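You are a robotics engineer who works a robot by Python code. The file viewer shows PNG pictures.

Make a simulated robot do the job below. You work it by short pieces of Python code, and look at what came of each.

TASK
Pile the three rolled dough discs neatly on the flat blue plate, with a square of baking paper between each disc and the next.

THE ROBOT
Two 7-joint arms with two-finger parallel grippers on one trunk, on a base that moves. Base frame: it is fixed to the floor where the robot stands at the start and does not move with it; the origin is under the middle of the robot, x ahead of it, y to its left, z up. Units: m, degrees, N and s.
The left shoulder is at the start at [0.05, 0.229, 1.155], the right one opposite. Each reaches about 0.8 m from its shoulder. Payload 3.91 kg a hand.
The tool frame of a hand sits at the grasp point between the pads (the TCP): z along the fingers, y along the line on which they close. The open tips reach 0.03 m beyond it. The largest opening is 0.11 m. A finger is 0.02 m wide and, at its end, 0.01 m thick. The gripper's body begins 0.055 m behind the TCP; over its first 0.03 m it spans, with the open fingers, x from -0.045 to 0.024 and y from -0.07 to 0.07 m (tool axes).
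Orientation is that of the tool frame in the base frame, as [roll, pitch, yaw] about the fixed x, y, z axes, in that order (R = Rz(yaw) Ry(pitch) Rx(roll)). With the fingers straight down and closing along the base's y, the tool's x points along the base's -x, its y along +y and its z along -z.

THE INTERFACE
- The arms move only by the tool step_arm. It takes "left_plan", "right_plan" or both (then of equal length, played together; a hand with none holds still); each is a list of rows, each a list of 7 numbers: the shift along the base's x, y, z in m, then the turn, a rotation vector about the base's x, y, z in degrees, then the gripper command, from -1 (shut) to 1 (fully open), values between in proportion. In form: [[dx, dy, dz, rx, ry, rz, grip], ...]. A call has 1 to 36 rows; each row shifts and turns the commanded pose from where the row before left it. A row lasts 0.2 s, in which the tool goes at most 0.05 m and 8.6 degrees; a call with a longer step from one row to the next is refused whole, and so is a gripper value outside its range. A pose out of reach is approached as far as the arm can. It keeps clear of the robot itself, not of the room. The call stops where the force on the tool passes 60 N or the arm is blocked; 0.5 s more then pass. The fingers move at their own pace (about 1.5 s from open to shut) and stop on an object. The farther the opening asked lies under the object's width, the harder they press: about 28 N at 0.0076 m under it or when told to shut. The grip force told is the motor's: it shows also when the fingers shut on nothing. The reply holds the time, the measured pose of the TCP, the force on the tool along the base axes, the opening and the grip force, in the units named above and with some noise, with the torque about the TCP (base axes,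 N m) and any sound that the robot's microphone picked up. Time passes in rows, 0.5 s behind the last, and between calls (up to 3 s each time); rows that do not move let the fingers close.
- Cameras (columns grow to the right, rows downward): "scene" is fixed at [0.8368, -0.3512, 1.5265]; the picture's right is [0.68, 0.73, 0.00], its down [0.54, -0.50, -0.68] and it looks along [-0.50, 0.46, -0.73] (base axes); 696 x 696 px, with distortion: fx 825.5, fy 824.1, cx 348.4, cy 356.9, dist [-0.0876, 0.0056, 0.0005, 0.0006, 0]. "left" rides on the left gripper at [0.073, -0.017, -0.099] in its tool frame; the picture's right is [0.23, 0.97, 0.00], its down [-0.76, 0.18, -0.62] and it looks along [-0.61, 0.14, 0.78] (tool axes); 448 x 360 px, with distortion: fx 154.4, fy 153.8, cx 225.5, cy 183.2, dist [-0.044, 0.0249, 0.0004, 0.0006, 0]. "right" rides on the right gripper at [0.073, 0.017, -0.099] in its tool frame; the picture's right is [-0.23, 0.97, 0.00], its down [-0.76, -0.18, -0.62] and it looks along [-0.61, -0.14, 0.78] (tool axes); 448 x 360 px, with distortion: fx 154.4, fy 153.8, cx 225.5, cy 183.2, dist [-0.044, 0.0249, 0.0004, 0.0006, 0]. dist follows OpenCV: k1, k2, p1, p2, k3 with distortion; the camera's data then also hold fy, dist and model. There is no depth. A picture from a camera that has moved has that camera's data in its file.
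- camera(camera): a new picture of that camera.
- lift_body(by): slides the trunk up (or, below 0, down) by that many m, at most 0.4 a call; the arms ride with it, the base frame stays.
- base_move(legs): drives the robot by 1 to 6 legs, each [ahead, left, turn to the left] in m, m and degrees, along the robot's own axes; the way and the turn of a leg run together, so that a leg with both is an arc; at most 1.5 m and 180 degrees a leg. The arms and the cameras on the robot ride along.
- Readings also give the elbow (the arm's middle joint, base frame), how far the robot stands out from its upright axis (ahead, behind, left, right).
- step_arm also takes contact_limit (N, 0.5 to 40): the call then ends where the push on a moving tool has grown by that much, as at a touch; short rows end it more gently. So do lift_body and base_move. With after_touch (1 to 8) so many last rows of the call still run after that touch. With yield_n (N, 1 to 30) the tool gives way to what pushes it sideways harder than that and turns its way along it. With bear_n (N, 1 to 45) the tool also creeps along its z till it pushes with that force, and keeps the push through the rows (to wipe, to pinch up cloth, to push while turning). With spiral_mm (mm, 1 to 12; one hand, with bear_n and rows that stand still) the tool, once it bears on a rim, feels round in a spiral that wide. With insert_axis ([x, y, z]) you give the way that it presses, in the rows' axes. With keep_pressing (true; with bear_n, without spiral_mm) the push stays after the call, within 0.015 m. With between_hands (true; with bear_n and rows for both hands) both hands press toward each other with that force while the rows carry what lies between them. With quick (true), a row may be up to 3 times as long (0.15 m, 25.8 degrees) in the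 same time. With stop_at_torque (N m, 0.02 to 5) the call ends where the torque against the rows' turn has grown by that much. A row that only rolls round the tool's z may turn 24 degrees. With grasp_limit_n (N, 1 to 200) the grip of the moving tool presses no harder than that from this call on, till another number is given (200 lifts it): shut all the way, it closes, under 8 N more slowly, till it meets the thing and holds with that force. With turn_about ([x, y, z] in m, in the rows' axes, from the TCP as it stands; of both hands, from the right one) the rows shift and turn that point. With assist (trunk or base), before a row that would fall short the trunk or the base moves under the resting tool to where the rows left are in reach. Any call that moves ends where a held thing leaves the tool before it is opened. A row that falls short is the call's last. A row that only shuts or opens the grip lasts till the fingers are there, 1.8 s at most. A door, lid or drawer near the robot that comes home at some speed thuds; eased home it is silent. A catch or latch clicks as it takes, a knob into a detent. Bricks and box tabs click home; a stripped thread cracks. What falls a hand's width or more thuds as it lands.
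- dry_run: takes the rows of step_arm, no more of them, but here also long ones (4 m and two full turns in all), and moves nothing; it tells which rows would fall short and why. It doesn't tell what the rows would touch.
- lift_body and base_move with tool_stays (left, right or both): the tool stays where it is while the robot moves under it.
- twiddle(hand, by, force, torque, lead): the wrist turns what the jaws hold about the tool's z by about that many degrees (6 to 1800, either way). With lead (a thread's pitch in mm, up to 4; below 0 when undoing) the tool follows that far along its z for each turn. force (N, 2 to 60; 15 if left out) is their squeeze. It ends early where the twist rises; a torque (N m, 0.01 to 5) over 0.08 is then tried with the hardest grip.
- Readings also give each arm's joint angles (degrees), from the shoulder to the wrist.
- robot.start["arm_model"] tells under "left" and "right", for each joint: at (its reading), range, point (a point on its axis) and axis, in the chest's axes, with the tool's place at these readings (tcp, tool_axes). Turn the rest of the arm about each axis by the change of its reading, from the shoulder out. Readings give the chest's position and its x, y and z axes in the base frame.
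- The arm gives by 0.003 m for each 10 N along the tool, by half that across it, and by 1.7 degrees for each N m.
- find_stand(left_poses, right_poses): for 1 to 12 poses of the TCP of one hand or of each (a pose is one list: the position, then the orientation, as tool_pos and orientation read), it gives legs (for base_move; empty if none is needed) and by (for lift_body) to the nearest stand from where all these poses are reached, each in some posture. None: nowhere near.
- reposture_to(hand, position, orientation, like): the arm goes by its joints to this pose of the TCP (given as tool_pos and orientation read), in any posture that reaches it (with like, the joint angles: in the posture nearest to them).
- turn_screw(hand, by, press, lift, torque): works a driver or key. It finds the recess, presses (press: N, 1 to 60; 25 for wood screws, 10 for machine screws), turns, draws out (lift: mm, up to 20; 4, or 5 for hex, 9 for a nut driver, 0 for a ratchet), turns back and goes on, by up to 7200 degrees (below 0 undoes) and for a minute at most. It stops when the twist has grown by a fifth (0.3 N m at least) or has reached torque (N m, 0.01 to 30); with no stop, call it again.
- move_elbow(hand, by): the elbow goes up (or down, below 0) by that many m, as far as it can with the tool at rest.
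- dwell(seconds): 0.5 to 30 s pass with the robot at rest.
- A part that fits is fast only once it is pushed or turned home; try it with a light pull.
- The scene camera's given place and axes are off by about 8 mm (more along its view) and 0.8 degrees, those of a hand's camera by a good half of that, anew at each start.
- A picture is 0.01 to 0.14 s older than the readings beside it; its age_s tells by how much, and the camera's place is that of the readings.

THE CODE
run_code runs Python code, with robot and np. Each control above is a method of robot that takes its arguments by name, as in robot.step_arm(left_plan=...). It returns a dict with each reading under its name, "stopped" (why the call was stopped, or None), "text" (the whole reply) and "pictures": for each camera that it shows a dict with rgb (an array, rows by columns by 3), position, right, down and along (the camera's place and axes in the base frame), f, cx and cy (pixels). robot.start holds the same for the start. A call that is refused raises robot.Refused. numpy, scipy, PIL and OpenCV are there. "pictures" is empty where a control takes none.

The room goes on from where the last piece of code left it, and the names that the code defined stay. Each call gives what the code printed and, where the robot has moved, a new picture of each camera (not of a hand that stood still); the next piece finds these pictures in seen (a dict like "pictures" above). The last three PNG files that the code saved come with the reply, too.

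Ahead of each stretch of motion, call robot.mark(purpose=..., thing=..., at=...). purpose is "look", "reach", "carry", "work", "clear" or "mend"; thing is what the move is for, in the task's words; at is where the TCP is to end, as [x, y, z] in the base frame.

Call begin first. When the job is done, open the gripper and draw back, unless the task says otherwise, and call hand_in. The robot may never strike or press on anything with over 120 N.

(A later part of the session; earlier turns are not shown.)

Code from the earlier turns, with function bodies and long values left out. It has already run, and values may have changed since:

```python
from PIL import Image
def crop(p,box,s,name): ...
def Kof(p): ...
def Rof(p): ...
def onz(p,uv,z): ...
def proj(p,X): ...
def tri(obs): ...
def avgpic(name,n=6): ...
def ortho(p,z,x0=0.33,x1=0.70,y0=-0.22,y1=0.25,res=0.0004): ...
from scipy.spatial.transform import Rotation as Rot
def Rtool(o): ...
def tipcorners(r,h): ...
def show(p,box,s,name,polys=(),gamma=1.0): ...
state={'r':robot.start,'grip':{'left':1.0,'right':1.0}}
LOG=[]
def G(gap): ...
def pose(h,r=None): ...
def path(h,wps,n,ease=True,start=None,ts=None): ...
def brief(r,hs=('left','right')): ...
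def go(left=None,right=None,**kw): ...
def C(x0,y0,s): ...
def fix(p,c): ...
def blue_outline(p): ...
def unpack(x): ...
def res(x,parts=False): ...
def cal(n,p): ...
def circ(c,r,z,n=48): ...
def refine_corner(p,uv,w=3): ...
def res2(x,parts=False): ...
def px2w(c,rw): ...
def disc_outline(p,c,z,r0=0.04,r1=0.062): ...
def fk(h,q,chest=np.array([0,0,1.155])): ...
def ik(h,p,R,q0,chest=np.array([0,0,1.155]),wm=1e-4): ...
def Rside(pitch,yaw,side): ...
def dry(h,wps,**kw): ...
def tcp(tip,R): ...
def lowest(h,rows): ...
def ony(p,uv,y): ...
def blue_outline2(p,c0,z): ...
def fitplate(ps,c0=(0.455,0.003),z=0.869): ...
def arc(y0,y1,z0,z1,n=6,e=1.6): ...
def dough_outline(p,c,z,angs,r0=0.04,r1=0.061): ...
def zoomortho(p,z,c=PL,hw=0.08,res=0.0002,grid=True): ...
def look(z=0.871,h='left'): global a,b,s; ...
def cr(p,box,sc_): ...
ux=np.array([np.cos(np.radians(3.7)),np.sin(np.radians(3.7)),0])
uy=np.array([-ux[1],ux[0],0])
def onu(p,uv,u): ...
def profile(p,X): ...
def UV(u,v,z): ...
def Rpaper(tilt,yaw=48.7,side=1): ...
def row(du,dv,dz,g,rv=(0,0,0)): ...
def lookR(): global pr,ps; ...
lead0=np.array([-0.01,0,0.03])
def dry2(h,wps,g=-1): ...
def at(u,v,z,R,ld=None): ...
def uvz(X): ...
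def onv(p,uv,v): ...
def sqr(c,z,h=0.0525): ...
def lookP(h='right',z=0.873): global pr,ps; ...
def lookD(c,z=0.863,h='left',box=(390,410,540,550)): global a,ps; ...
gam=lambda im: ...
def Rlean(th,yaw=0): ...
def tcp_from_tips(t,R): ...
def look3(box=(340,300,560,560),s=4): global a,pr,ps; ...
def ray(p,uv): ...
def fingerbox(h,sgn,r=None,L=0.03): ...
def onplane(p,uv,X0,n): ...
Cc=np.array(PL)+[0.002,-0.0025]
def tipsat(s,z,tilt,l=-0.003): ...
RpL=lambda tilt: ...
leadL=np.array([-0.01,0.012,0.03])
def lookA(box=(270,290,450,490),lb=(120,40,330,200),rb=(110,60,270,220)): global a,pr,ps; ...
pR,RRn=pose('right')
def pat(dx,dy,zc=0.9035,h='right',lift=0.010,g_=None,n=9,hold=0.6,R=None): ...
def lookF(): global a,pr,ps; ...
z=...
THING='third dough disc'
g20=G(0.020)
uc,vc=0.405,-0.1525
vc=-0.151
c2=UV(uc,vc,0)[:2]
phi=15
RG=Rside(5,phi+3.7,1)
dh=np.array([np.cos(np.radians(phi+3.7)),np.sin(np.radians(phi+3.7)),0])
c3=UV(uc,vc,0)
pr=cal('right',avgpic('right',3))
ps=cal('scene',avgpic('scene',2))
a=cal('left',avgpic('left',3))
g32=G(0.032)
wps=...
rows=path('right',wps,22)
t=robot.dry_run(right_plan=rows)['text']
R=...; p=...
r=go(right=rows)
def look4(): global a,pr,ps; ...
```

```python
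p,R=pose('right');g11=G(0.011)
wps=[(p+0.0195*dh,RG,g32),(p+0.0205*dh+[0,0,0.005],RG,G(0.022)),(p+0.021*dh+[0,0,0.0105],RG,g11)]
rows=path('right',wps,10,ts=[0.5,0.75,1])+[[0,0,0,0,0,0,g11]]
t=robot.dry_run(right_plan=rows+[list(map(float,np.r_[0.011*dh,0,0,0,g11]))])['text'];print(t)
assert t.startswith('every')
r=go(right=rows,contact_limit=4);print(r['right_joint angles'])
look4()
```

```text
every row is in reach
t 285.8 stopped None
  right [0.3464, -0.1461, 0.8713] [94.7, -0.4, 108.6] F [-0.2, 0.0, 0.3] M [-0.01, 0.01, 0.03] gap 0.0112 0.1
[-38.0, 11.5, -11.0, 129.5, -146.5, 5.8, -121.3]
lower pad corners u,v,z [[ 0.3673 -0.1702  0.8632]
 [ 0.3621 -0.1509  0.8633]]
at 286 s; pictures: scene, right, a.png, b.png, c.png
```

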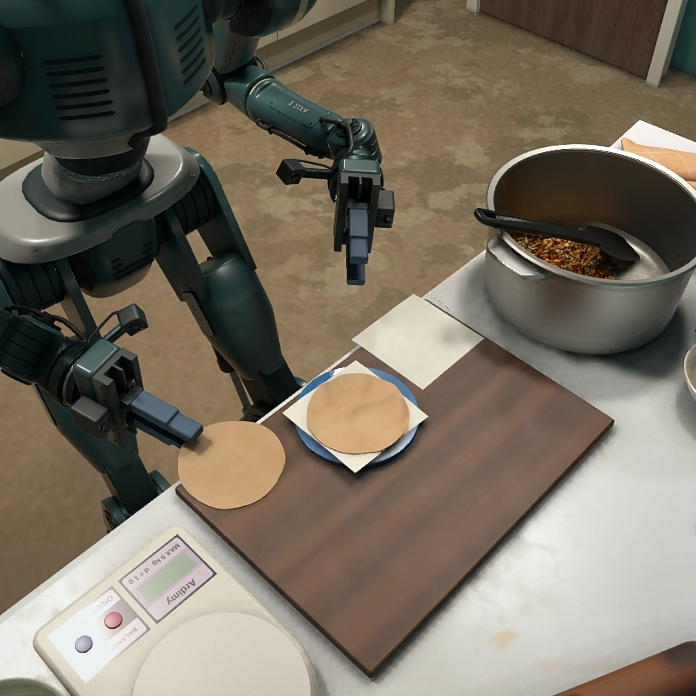

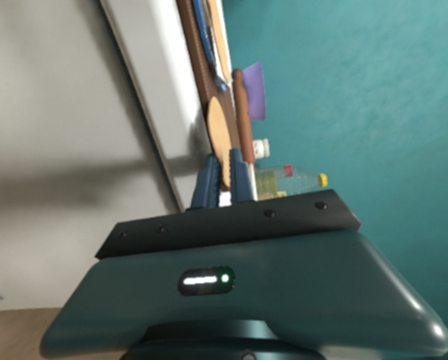

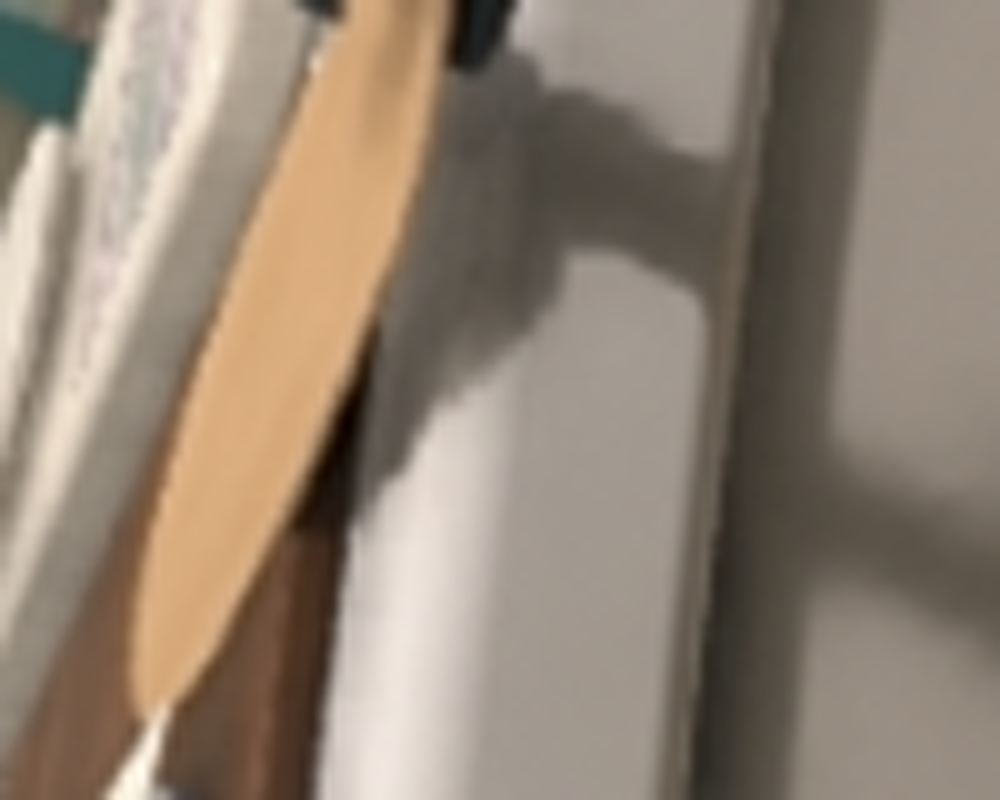

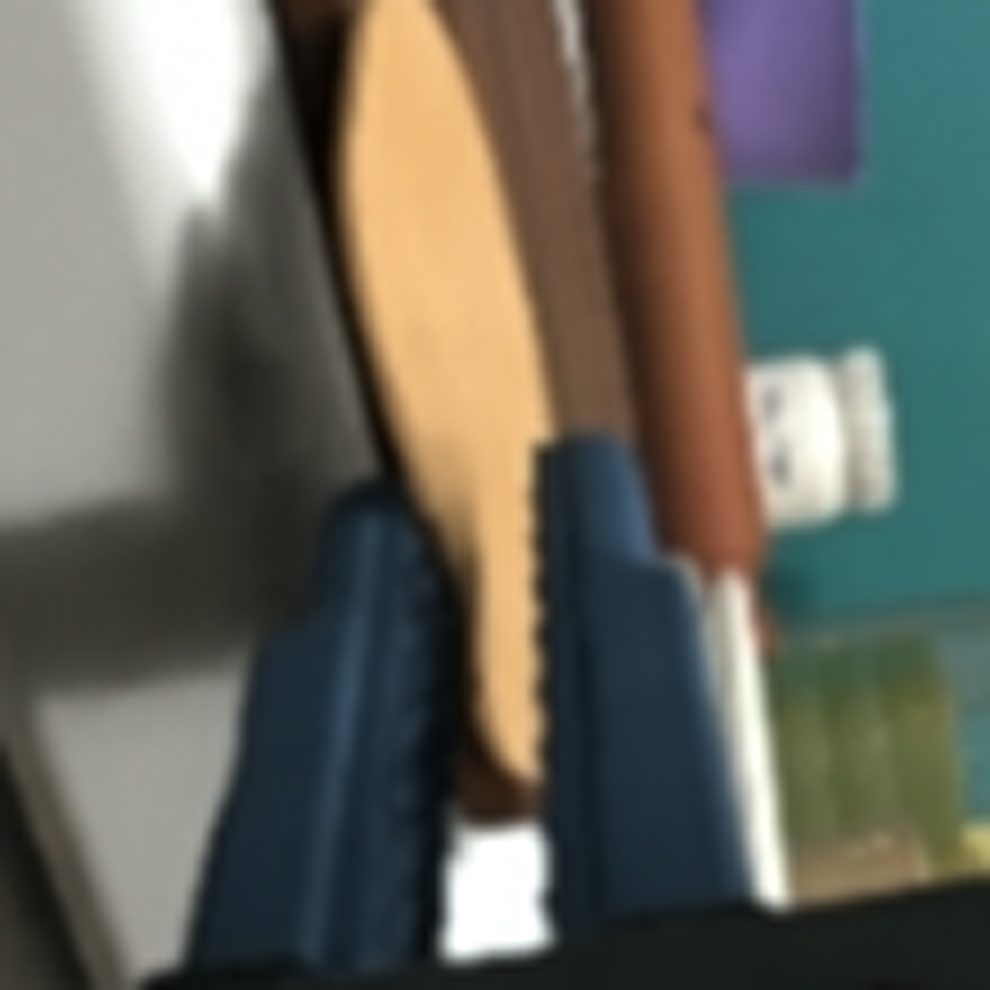

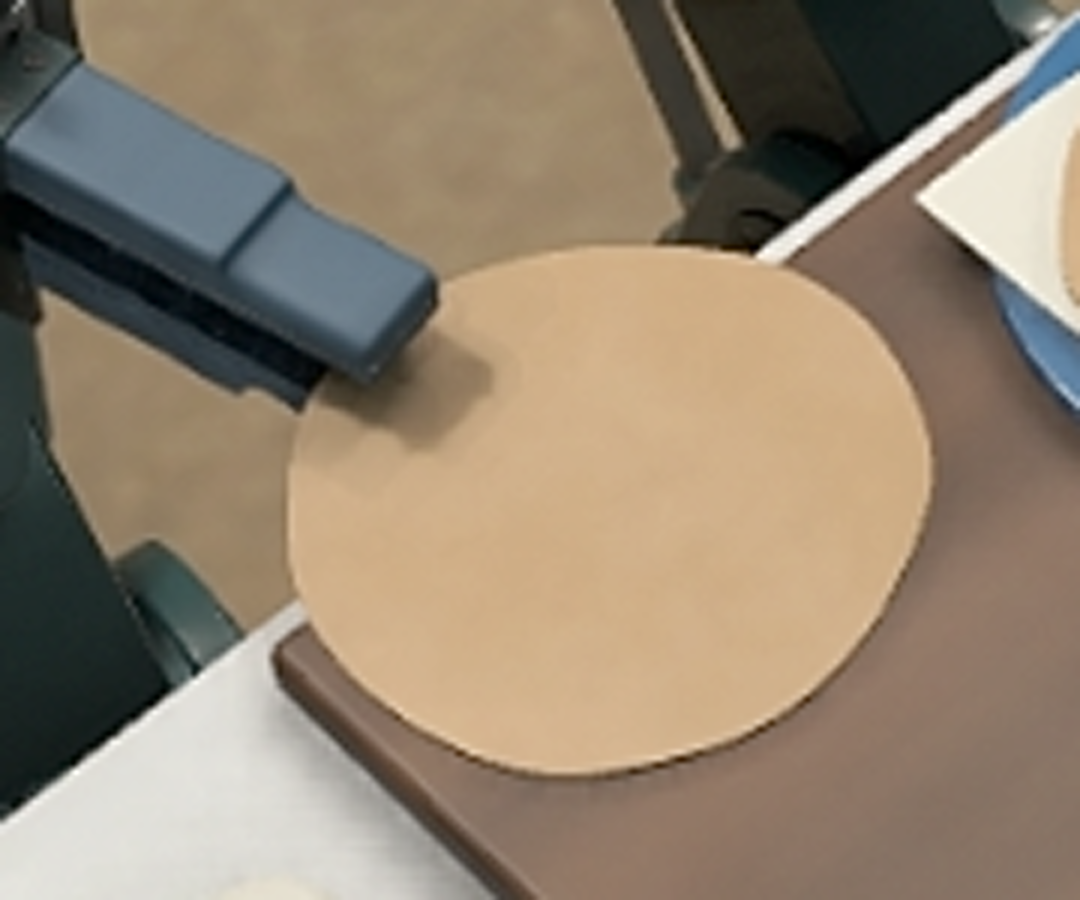

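```python
rows=[list(map(float,np.r_[d_*dh+[0,0,0.0002],0,0,0,g11])) for d_ in (0.002,0.003,0.0025,0.0015)]
r=go(right=rows,contact_limit=4)
r=go(right=[[0,0,-0.0005,0,0,0,G(0.005)],[0,0,-0.0005,0,0,0,-1],[0,0,0,0,0,0,-1],[0,0,0,0,0,0,-1]],grasp_limit_n=8)
look4()
Image.fromarray(np.hstack([zoomortho(ps,0.864,c2),zoomortho(ps,0.875,Cc)])).save('a.png')
pR,RRn=pose('right');tips3=pR+RRn.apply([0,0,0.03]);print(tips3,(tips3-c3)@dh,(tips3-c3)@np.array([-dh[1],dh[0],0]))
```

```text
t 286.9 stopped None
  right [0.3562, -0.1425, 0.8726] [94.7, -0.3, 108.6] F [0.7, 1.1, -0.6] M [0.03, -0.01, 0.01] gap 0.0112 0.1
t 287.9 stopped None
  right [0.3539, -0.1428, 0.8701] [94.7, -0.3, 108.6] F [-0.3, 0.0, 0.5] M [0.01, 0.0, 0.01] gap 0.002 6.4
  ! left_mean force: [-0.34, -0.12, -0.23]
  ! right_mean force: [0.08, -0.1, 0.11]
lower pad corners u,v,z [[ 0.3753 -0.1673  0.8666]
 [ 0.3702 -0.148   0.8667]]
Traceback (most recent call last):
  File "code115", line 5, in <module>
    Image.fromarray(np.hstack([zoomortho(ps,0.864,c2),zoomortho(ps,0.875,Cc)])).save('a.png')
                    ~~~~~~~~~^^^^^^^^^^^^^^^^^^^^^^^^^^^^^^^^^^^^^^^^^^^^^^^^^
ValueError: all the input array dimensions except for the concatenation axis must match exactly, but along dimension 0, the array at index 0 has size 801 and the array at index 1 has size 800
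at 288 s; pictures: scene, right, a.png, b.png, c.png
```

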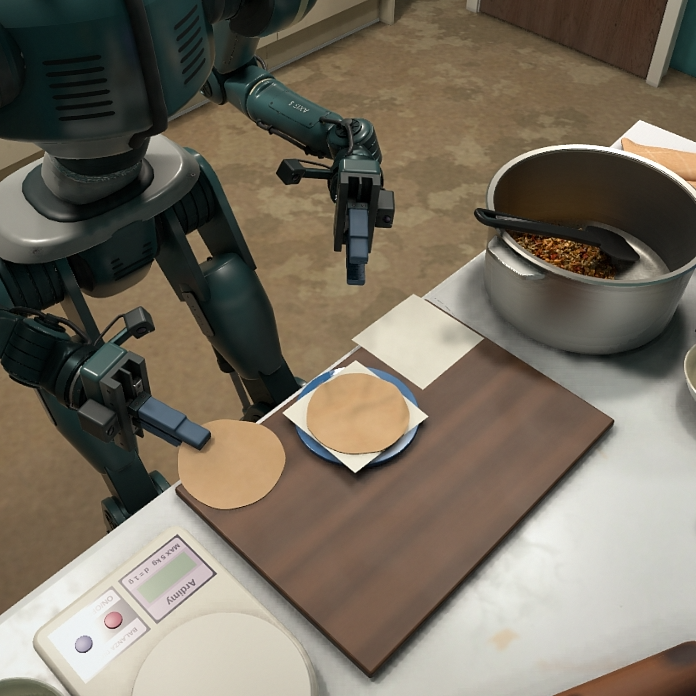

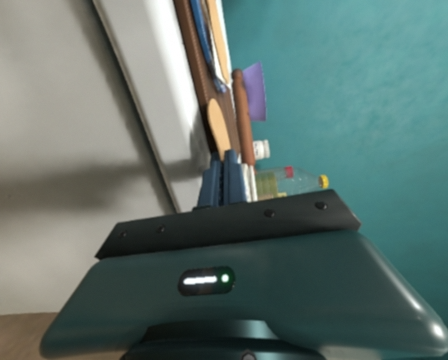

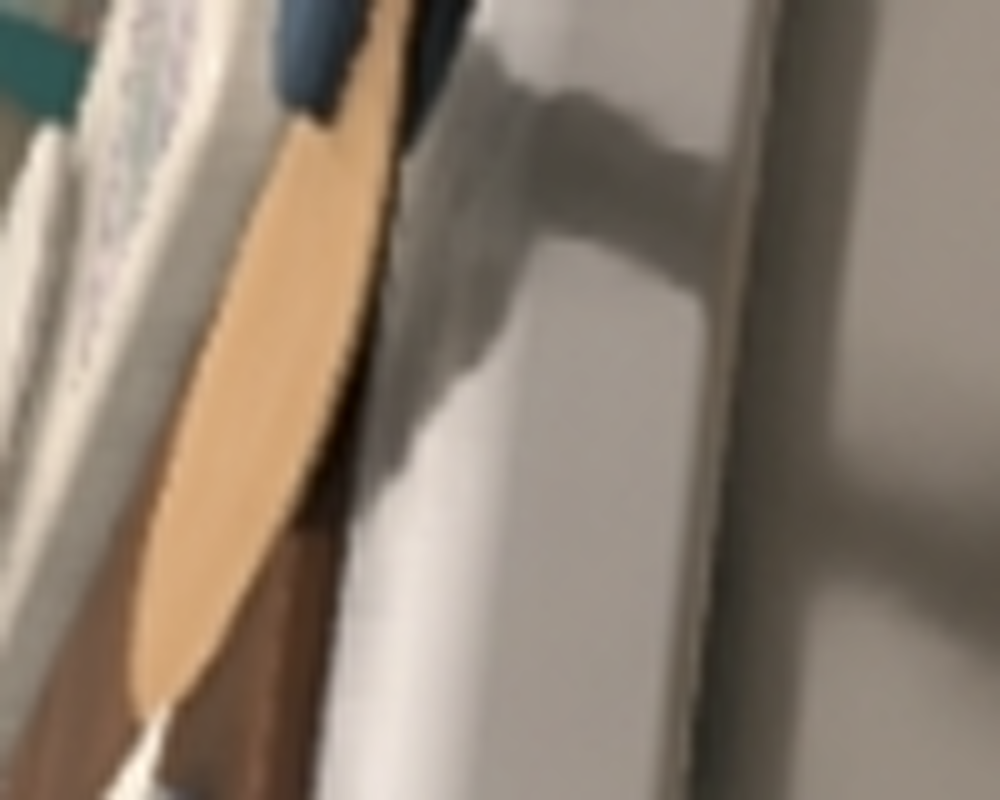

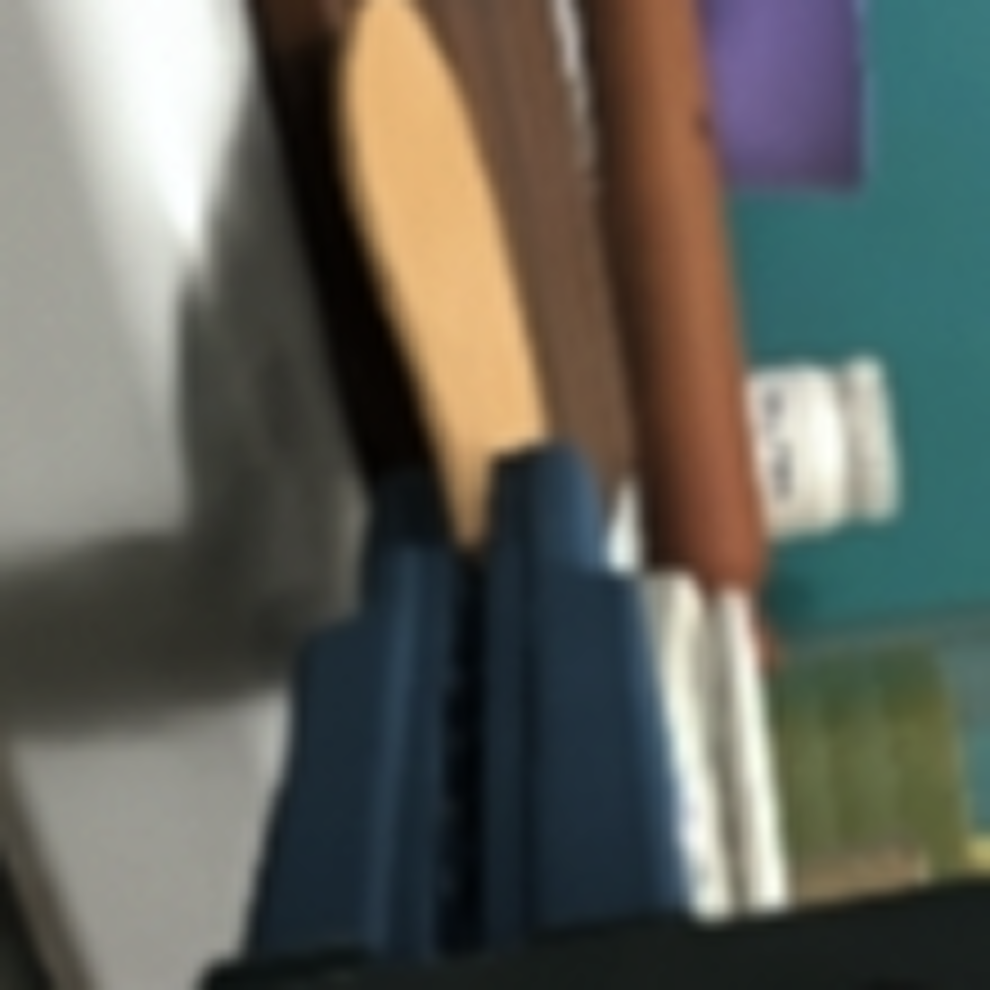

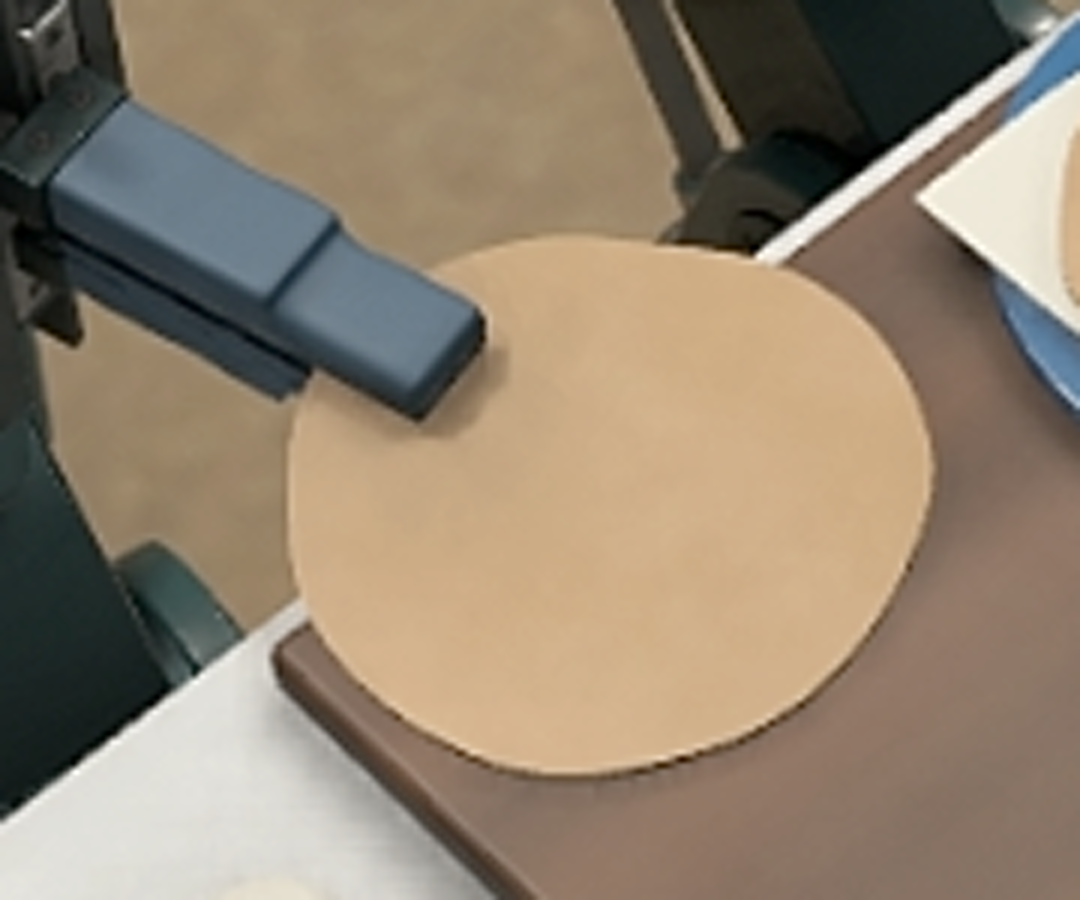

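```python
pR,RRn=pose('right');tips3=pR+RRn.apply([0,0,0.03]);print(tips3,(tips3-c3)@dh,(tips3-c3)@np.array([-dh[1],dh[0],0]))
ps=cal('scene',avgpic('scene',5))
PLp=np.array([[0.3703,0.0739,0.8615],[0.3637,0.1785,0.8615],[0.4672,0.186,0.8615],[0.474,0.0805,0.8615]])
Image.fromarray(np.hstack([zoomortho(ps,0.864,c2)[:800,:800],zoomortho(ps,0.874,Cc)[:800,:800]])).save('a.png')
show(ps,(340,280,500,400),7,'b.png',[PLp],1.0)
def atL(u,v,z_,tilt,ld): R=RpL(tilt);return (UV(u,v,z_)-R.apply(ld),R)
print(dry2('left',[atL(0.36,0.1023,0.865,7,leadL),atL(0.386,0.1023,0.8605,7,leadL),atL(0.40,0.09,0.92,7,lead0),atL(0.44,0.02,0.96,7,lead0),atL(0.461,-0.028,0.955,7,lead0),atL(0.42,-0.028,0.92,15,lead0),atL(0.4086,-0.028,0.887,25,lead0),atL(0.385,-0.02,0.892,25,lead0)]))
for r_ in LOG:
    if 66<r_['time_s']<89:
        p,R=pose('right',r_);gp_=r_['right_finger_gap'];X=p+R.apply([-0.01,-gp_/2,0.03])
        print(r_['time_s'],np.array([X@ux,X@uy,X[2]]).round(4),r_['right_orientation'],gp_,r_['right_ft_force'])
```

```text
[ 0.3822 -0.1333  0.8676] -0.03278500306852742 0.0019106350131388675
every row is in reach
67.9 [ 0.3636 -0.1604  0.8609] [94.9, -5.1, 138.7] 0.0244 [-0.8, -0.2, -0.2]
69.4 [ 0.3709 -0.1573  0.8593] [94.9, -5.1, 138.7] 0.0244 [-1.2, 0.2, 0.5]
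70.7 [ 0.3709 -0.1573  0.8593] [94.9, -5.1, 138.7] 0.0244 [-1.0, -1.6, 0.0]
71.2 [ 0.3685 -0.1601  0.8594] [94.9, -5.1, 138.7] 0.0244 [0.4, -0.1, -0.2]
72.8 [ 0.3773 -0.1559  0.8624] [94.9, -5.1, 138.7] 0.0244 [-0.4, 1.8, 0.2]
74.2 [ 0.3775 -0.1564  0.8605] [94.9, -5.1, 138.7] 0.0241 [0.2, -1.0, 0.9]
75.0 [ 0.3822 -0.1556  0.8592] [94.9, -5.1, 138.7] 0.0241 [-0.9, -0.4, 0.6]
75.8 [ 0.3862 -0.1549  0.861 ] [94.9, -5.1, 138.7] 0.0245 [0.9, -0.4, 0.4]
77.9 [ 0.3875 -0.1551  0.8734] [95.0, -4.9, 138.7] 0.0013 [-0.5, -0.4, -0.4]
80.0 [ 0.4004 -0.1442  0.9588] [95.0, -4.8, 138.2] 0.0013 [0.1, -0.7, 0.1]
85.9 [ 0.4083 -0.028   0.8835] [108.0, -17.9, 136.0] 0.0013 [0.2, -0.1, 0.0]
86.7 [ 0.4114 -0.0265  0.884 ] [108.2, -17.8, 135.9] 0.0013 [0.1, 0.7, -0.1]
88.4 [ 0.3819 -0.0433  0.8886] [108.2, -17.8, 135.9] 0.0091 [0.1, 0.2, 0.5]
at 288 s; pictures: scene, a.png, b.png
```

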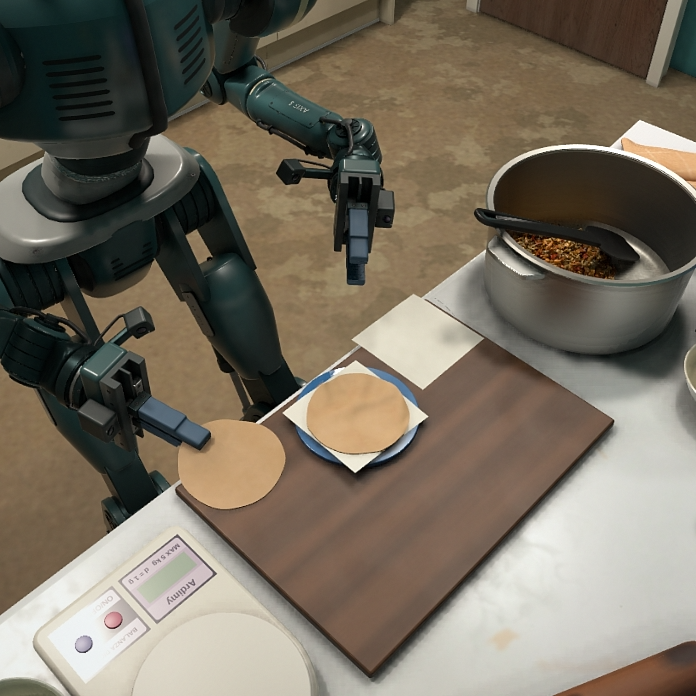

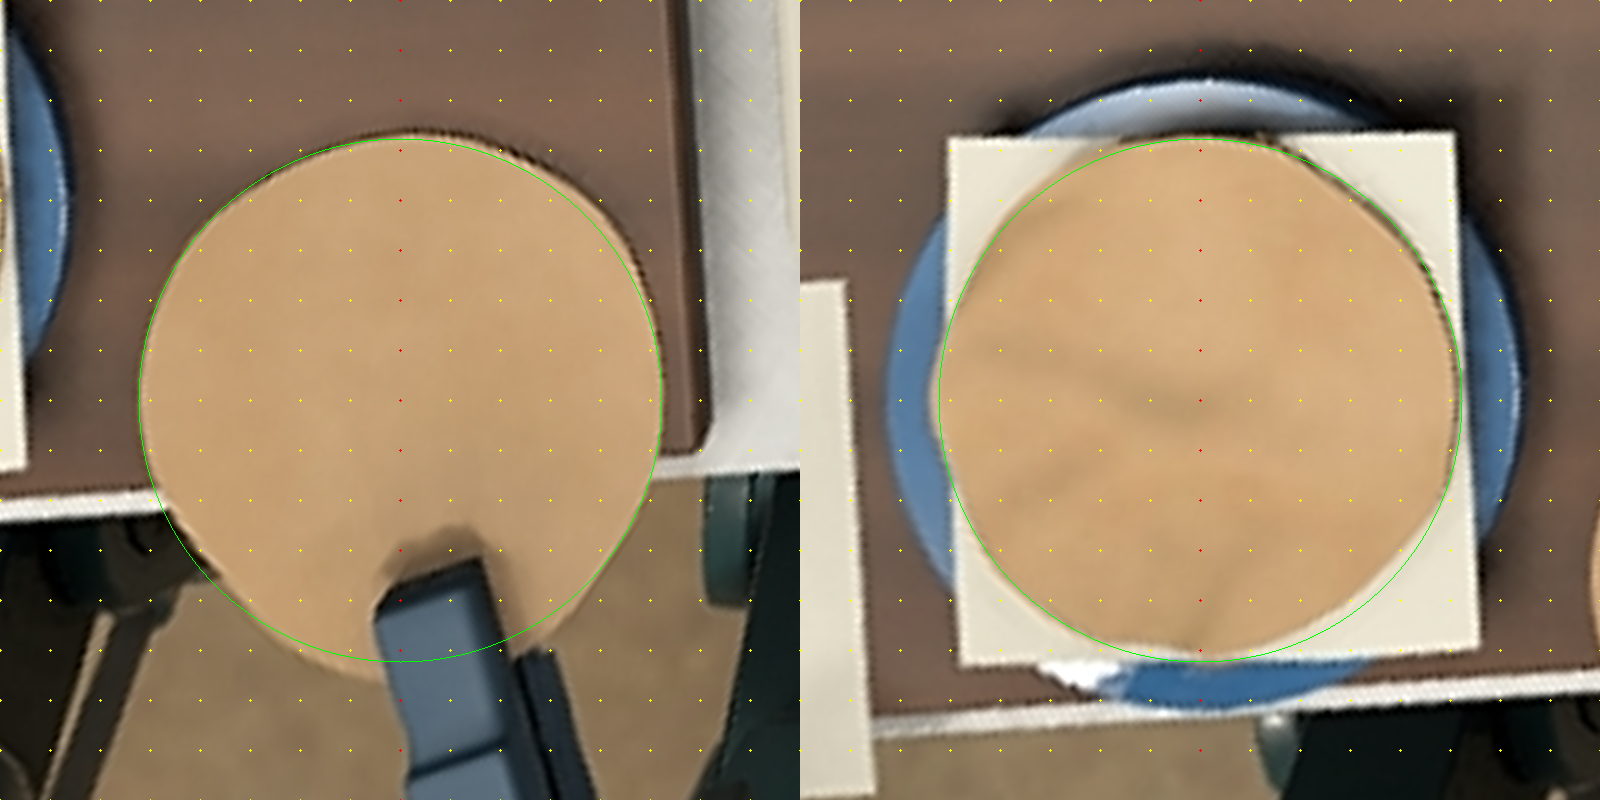

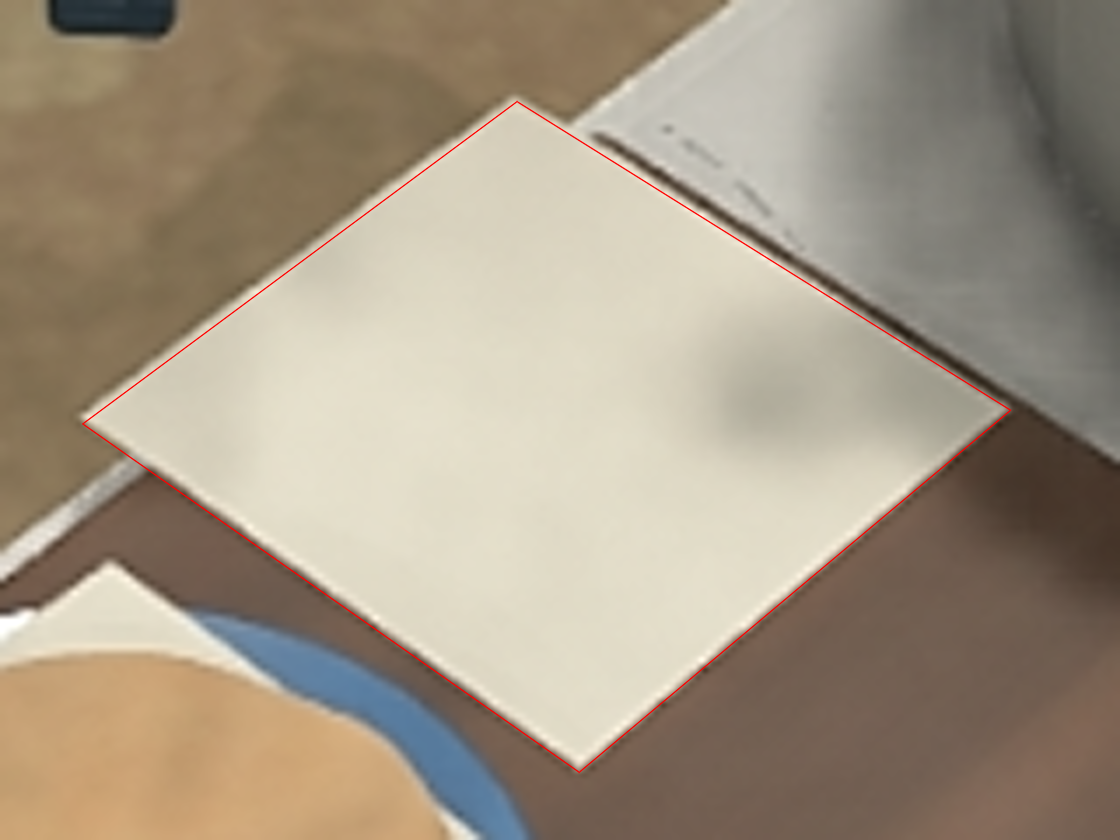

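```python
THING='second square of baking paper';g24=state['grip']['left']
def leadLpos():
    p,R=pose('left');gp_=state['r']['left_finger_gap'];X=p+R.apply([-0.01,gp_/2,0.03]);return np.array([X@ux,X@uy,X[2]])
ldL=np.array([-0.01,0.0125,0.03])
robot.mark(purpose='reach',thing=THING,at=list(map(float,atL(0.386,0.1023,0.8605,9,ldL)[0])))
w1=atL(0.354,0.1045,0.866,9,ldL);w2=atL(0.3675,0.1023,0.8610,9,ldL)
rows=path('left',[(w1[0],w1[1],None),(w2[0],w2[1],None)],10,ts=[0.55,1])
r=go(left=rows+[[0,0,0,0,0,0,g24]]);print(leadLpos(),r['left_joint angles'])
def look5():
    global a,ps
    a=cal('left',avgpic('left',5));ps=cal('scene',avgpic('scene',3))
    show(a,(190,95,280,185),11,'a.png',[],0.9);show(ps,(330,270,490,400),7,'b.png',[PLp],1.0)
look5()
```

```text
t 290.1 stopped None
  left [0.3338, 0.138, 0.8788] [-96.4, -6.4, -131.1] F [0.1, 0.3, 0.2] M [-0.01, 0.01, 0.01] gap 0.0251 0.1
[0.3679 0.102  0.862 ] [-34.6, 8.8, 3.1, 129.3, -96.7, 40.2, -158.5]
at 290 s; pictures: scene, left, a.png, b.png
```

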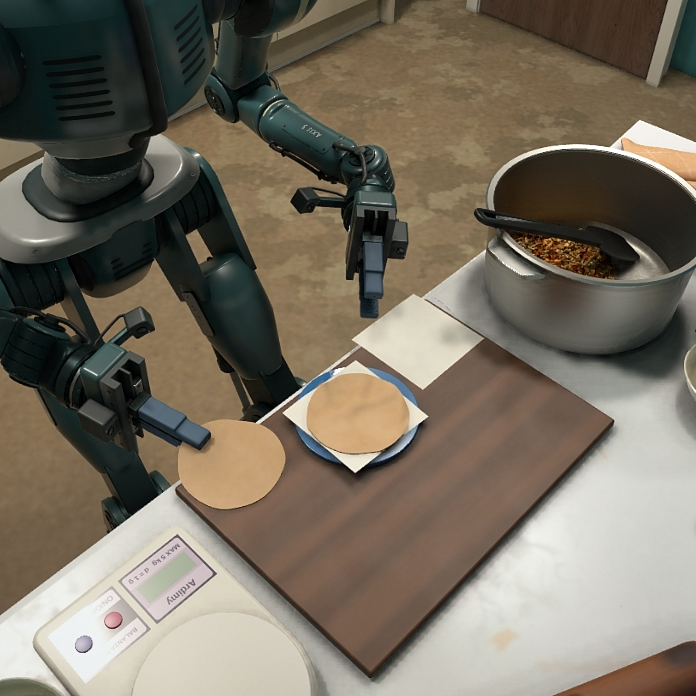

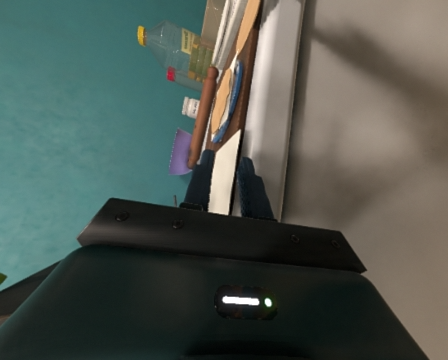

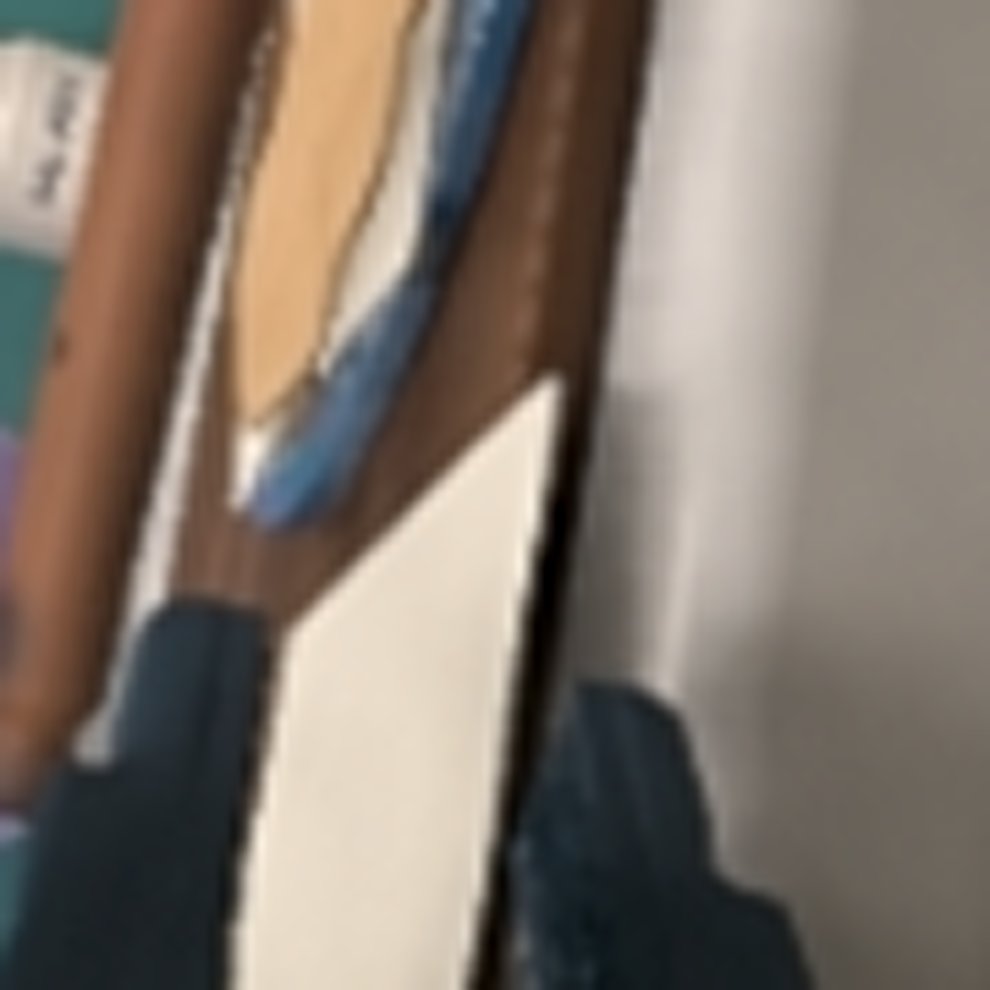

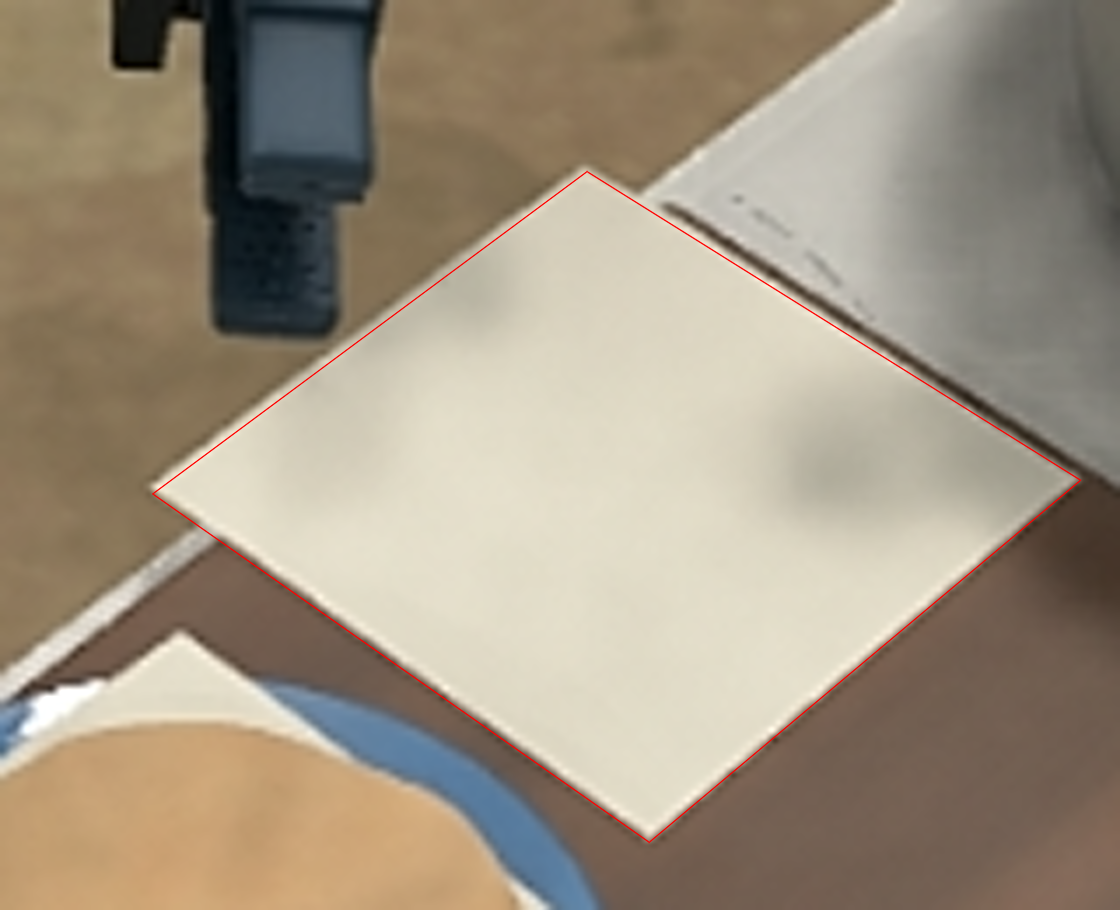

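```python
rows=[row(0.0012,0,-0.0003,g24)]*2+[row(0.0014,0,0,g24)]*4
r=go(left=rows,contact_limit=2.2);print(leadLpos())
look5()
```

```text
t 291.6 stopped None
  left [0.3421, 0.1392, 0.8779] [-96.4, -6.4, -131.2] F [0.6, 0.1, -0.5] M [0.0, 0.01, 0.01] gap 0.0251 0.0
[0.3763 0.1026 0.8611]
at 292 s; pictures: scene, left, a.png, b.png
```

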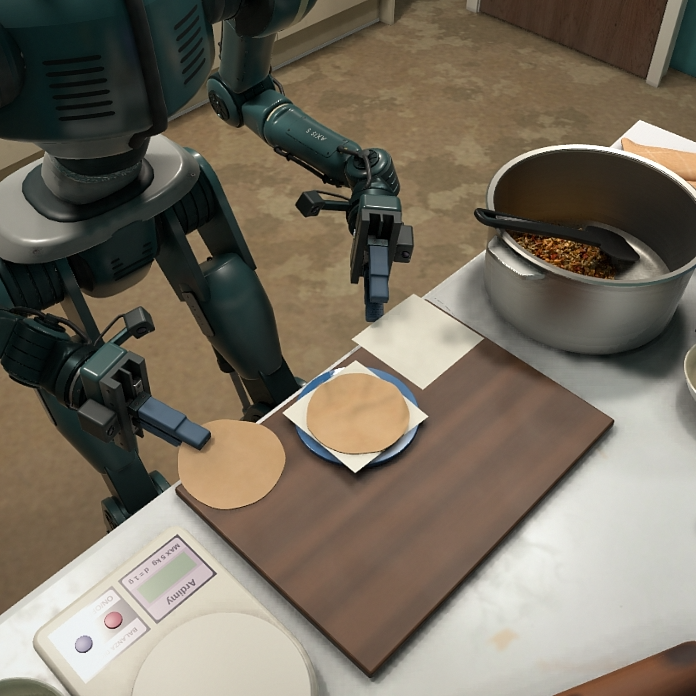

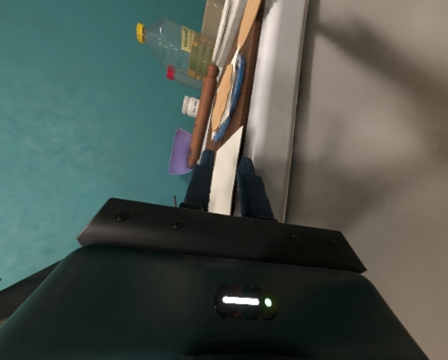

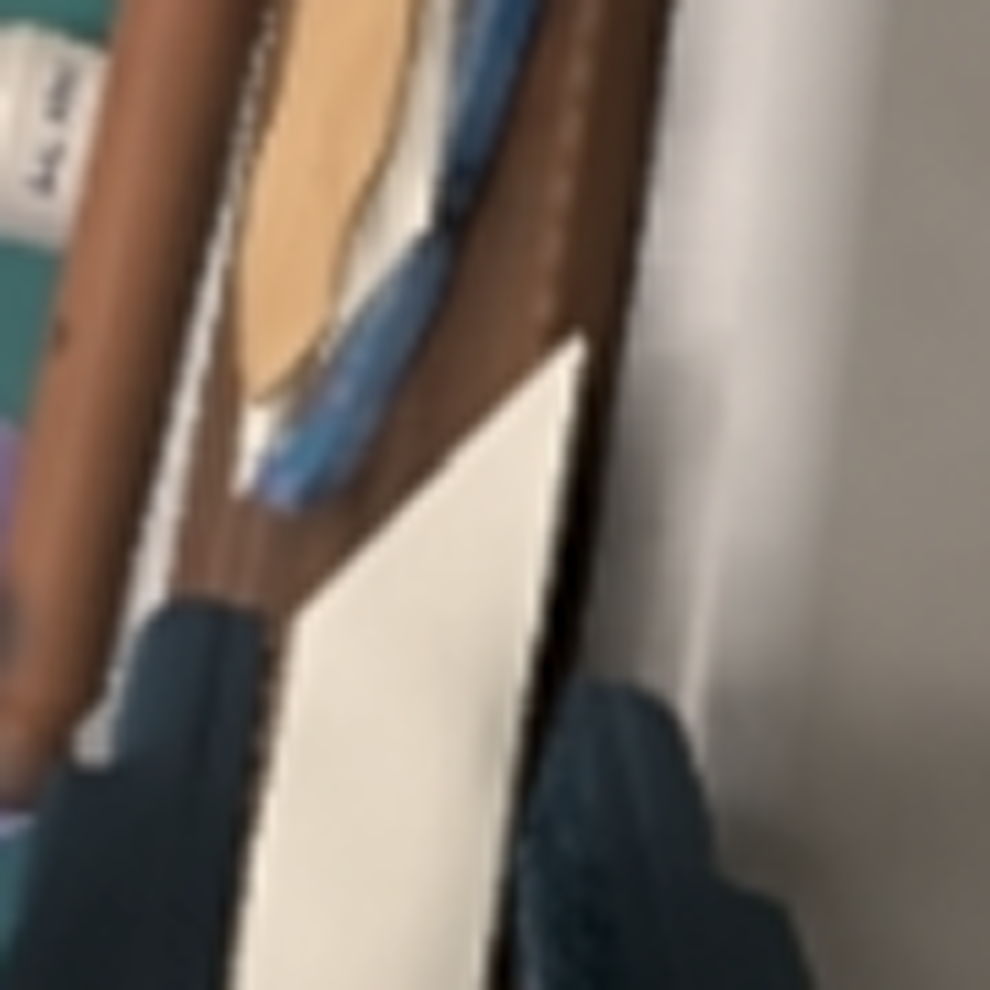

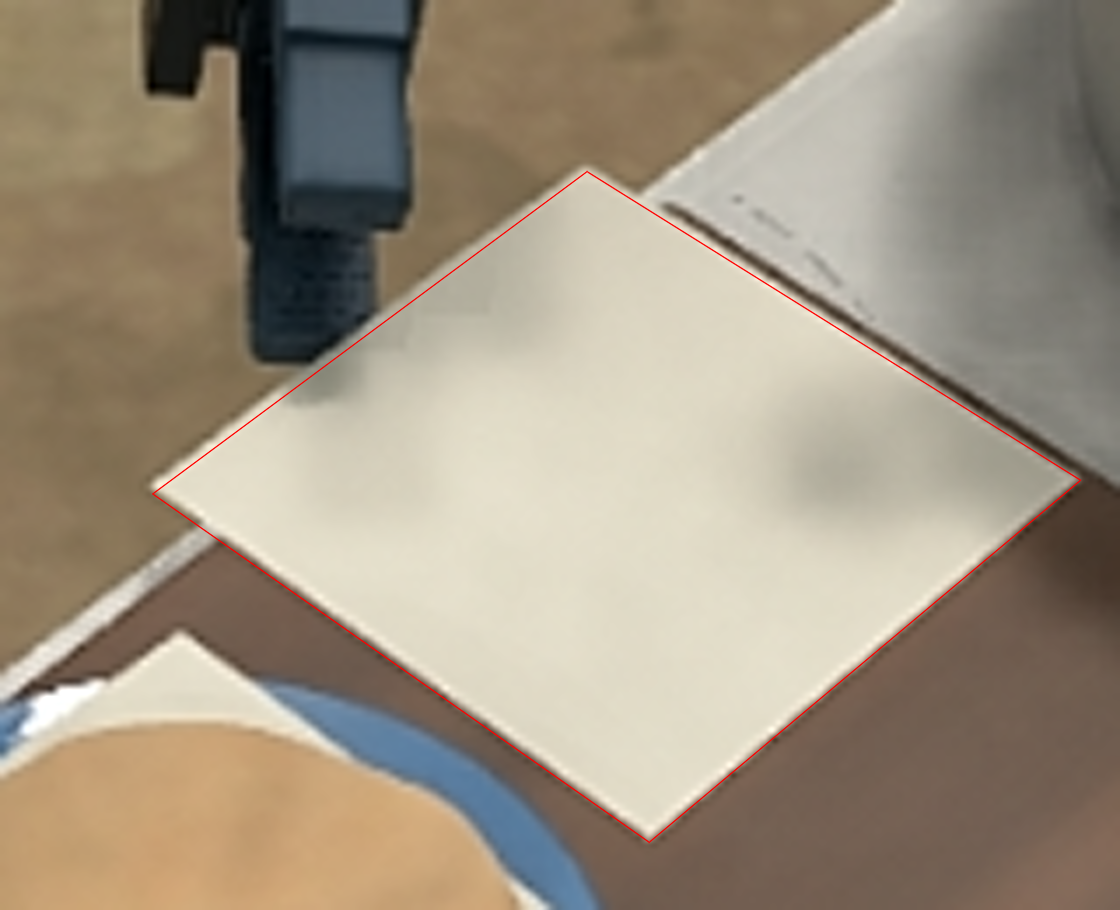

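```python
rows=[row(0.0016,0,-0.00008,g24)]*6
r=go(left=rows,contact_limit=2.5);print(leadLpos())
r=go(left=[[0,0,0,0,0,0,G(0.014)],[0,0,0,0,0,0,G(0.007)],[0,0,0,0,0,0,G(0.004)],[0,0,0,0,0,0,-1],[0,0,0,0,0,0,-1],[0,0,0,0,0,0,-1]],grasp_limit_n=8);print(leadLpos())
look5()
```

```text
t 293.2 stopped None
  left [0.3512, 0.139, 0.8766] [-96.3, -6.4, -131.2] F [-0.2, 0.1, 0.0] M [0.01, -0.02, 0.0] gap 0.0251 0.0
[0.3854 0.1018 0.8598]
t 296.0 stopped None
  left [0.3512, 0.1391, 0.8765] [-96.3, -6.4, -131.2] F [0.0, -0.2, -0.1] M [0.0, 0.01, -0.01] gap 0.0016 8.7
  ! left_mean force: [-0.05, 0.05, 0.01]
  ! right_mean force: [0.09, 0.09, 0.11]
[0.3872 0.1019 0.8713]
at 296 s; pictures: scene, left, a.png, b.png
```

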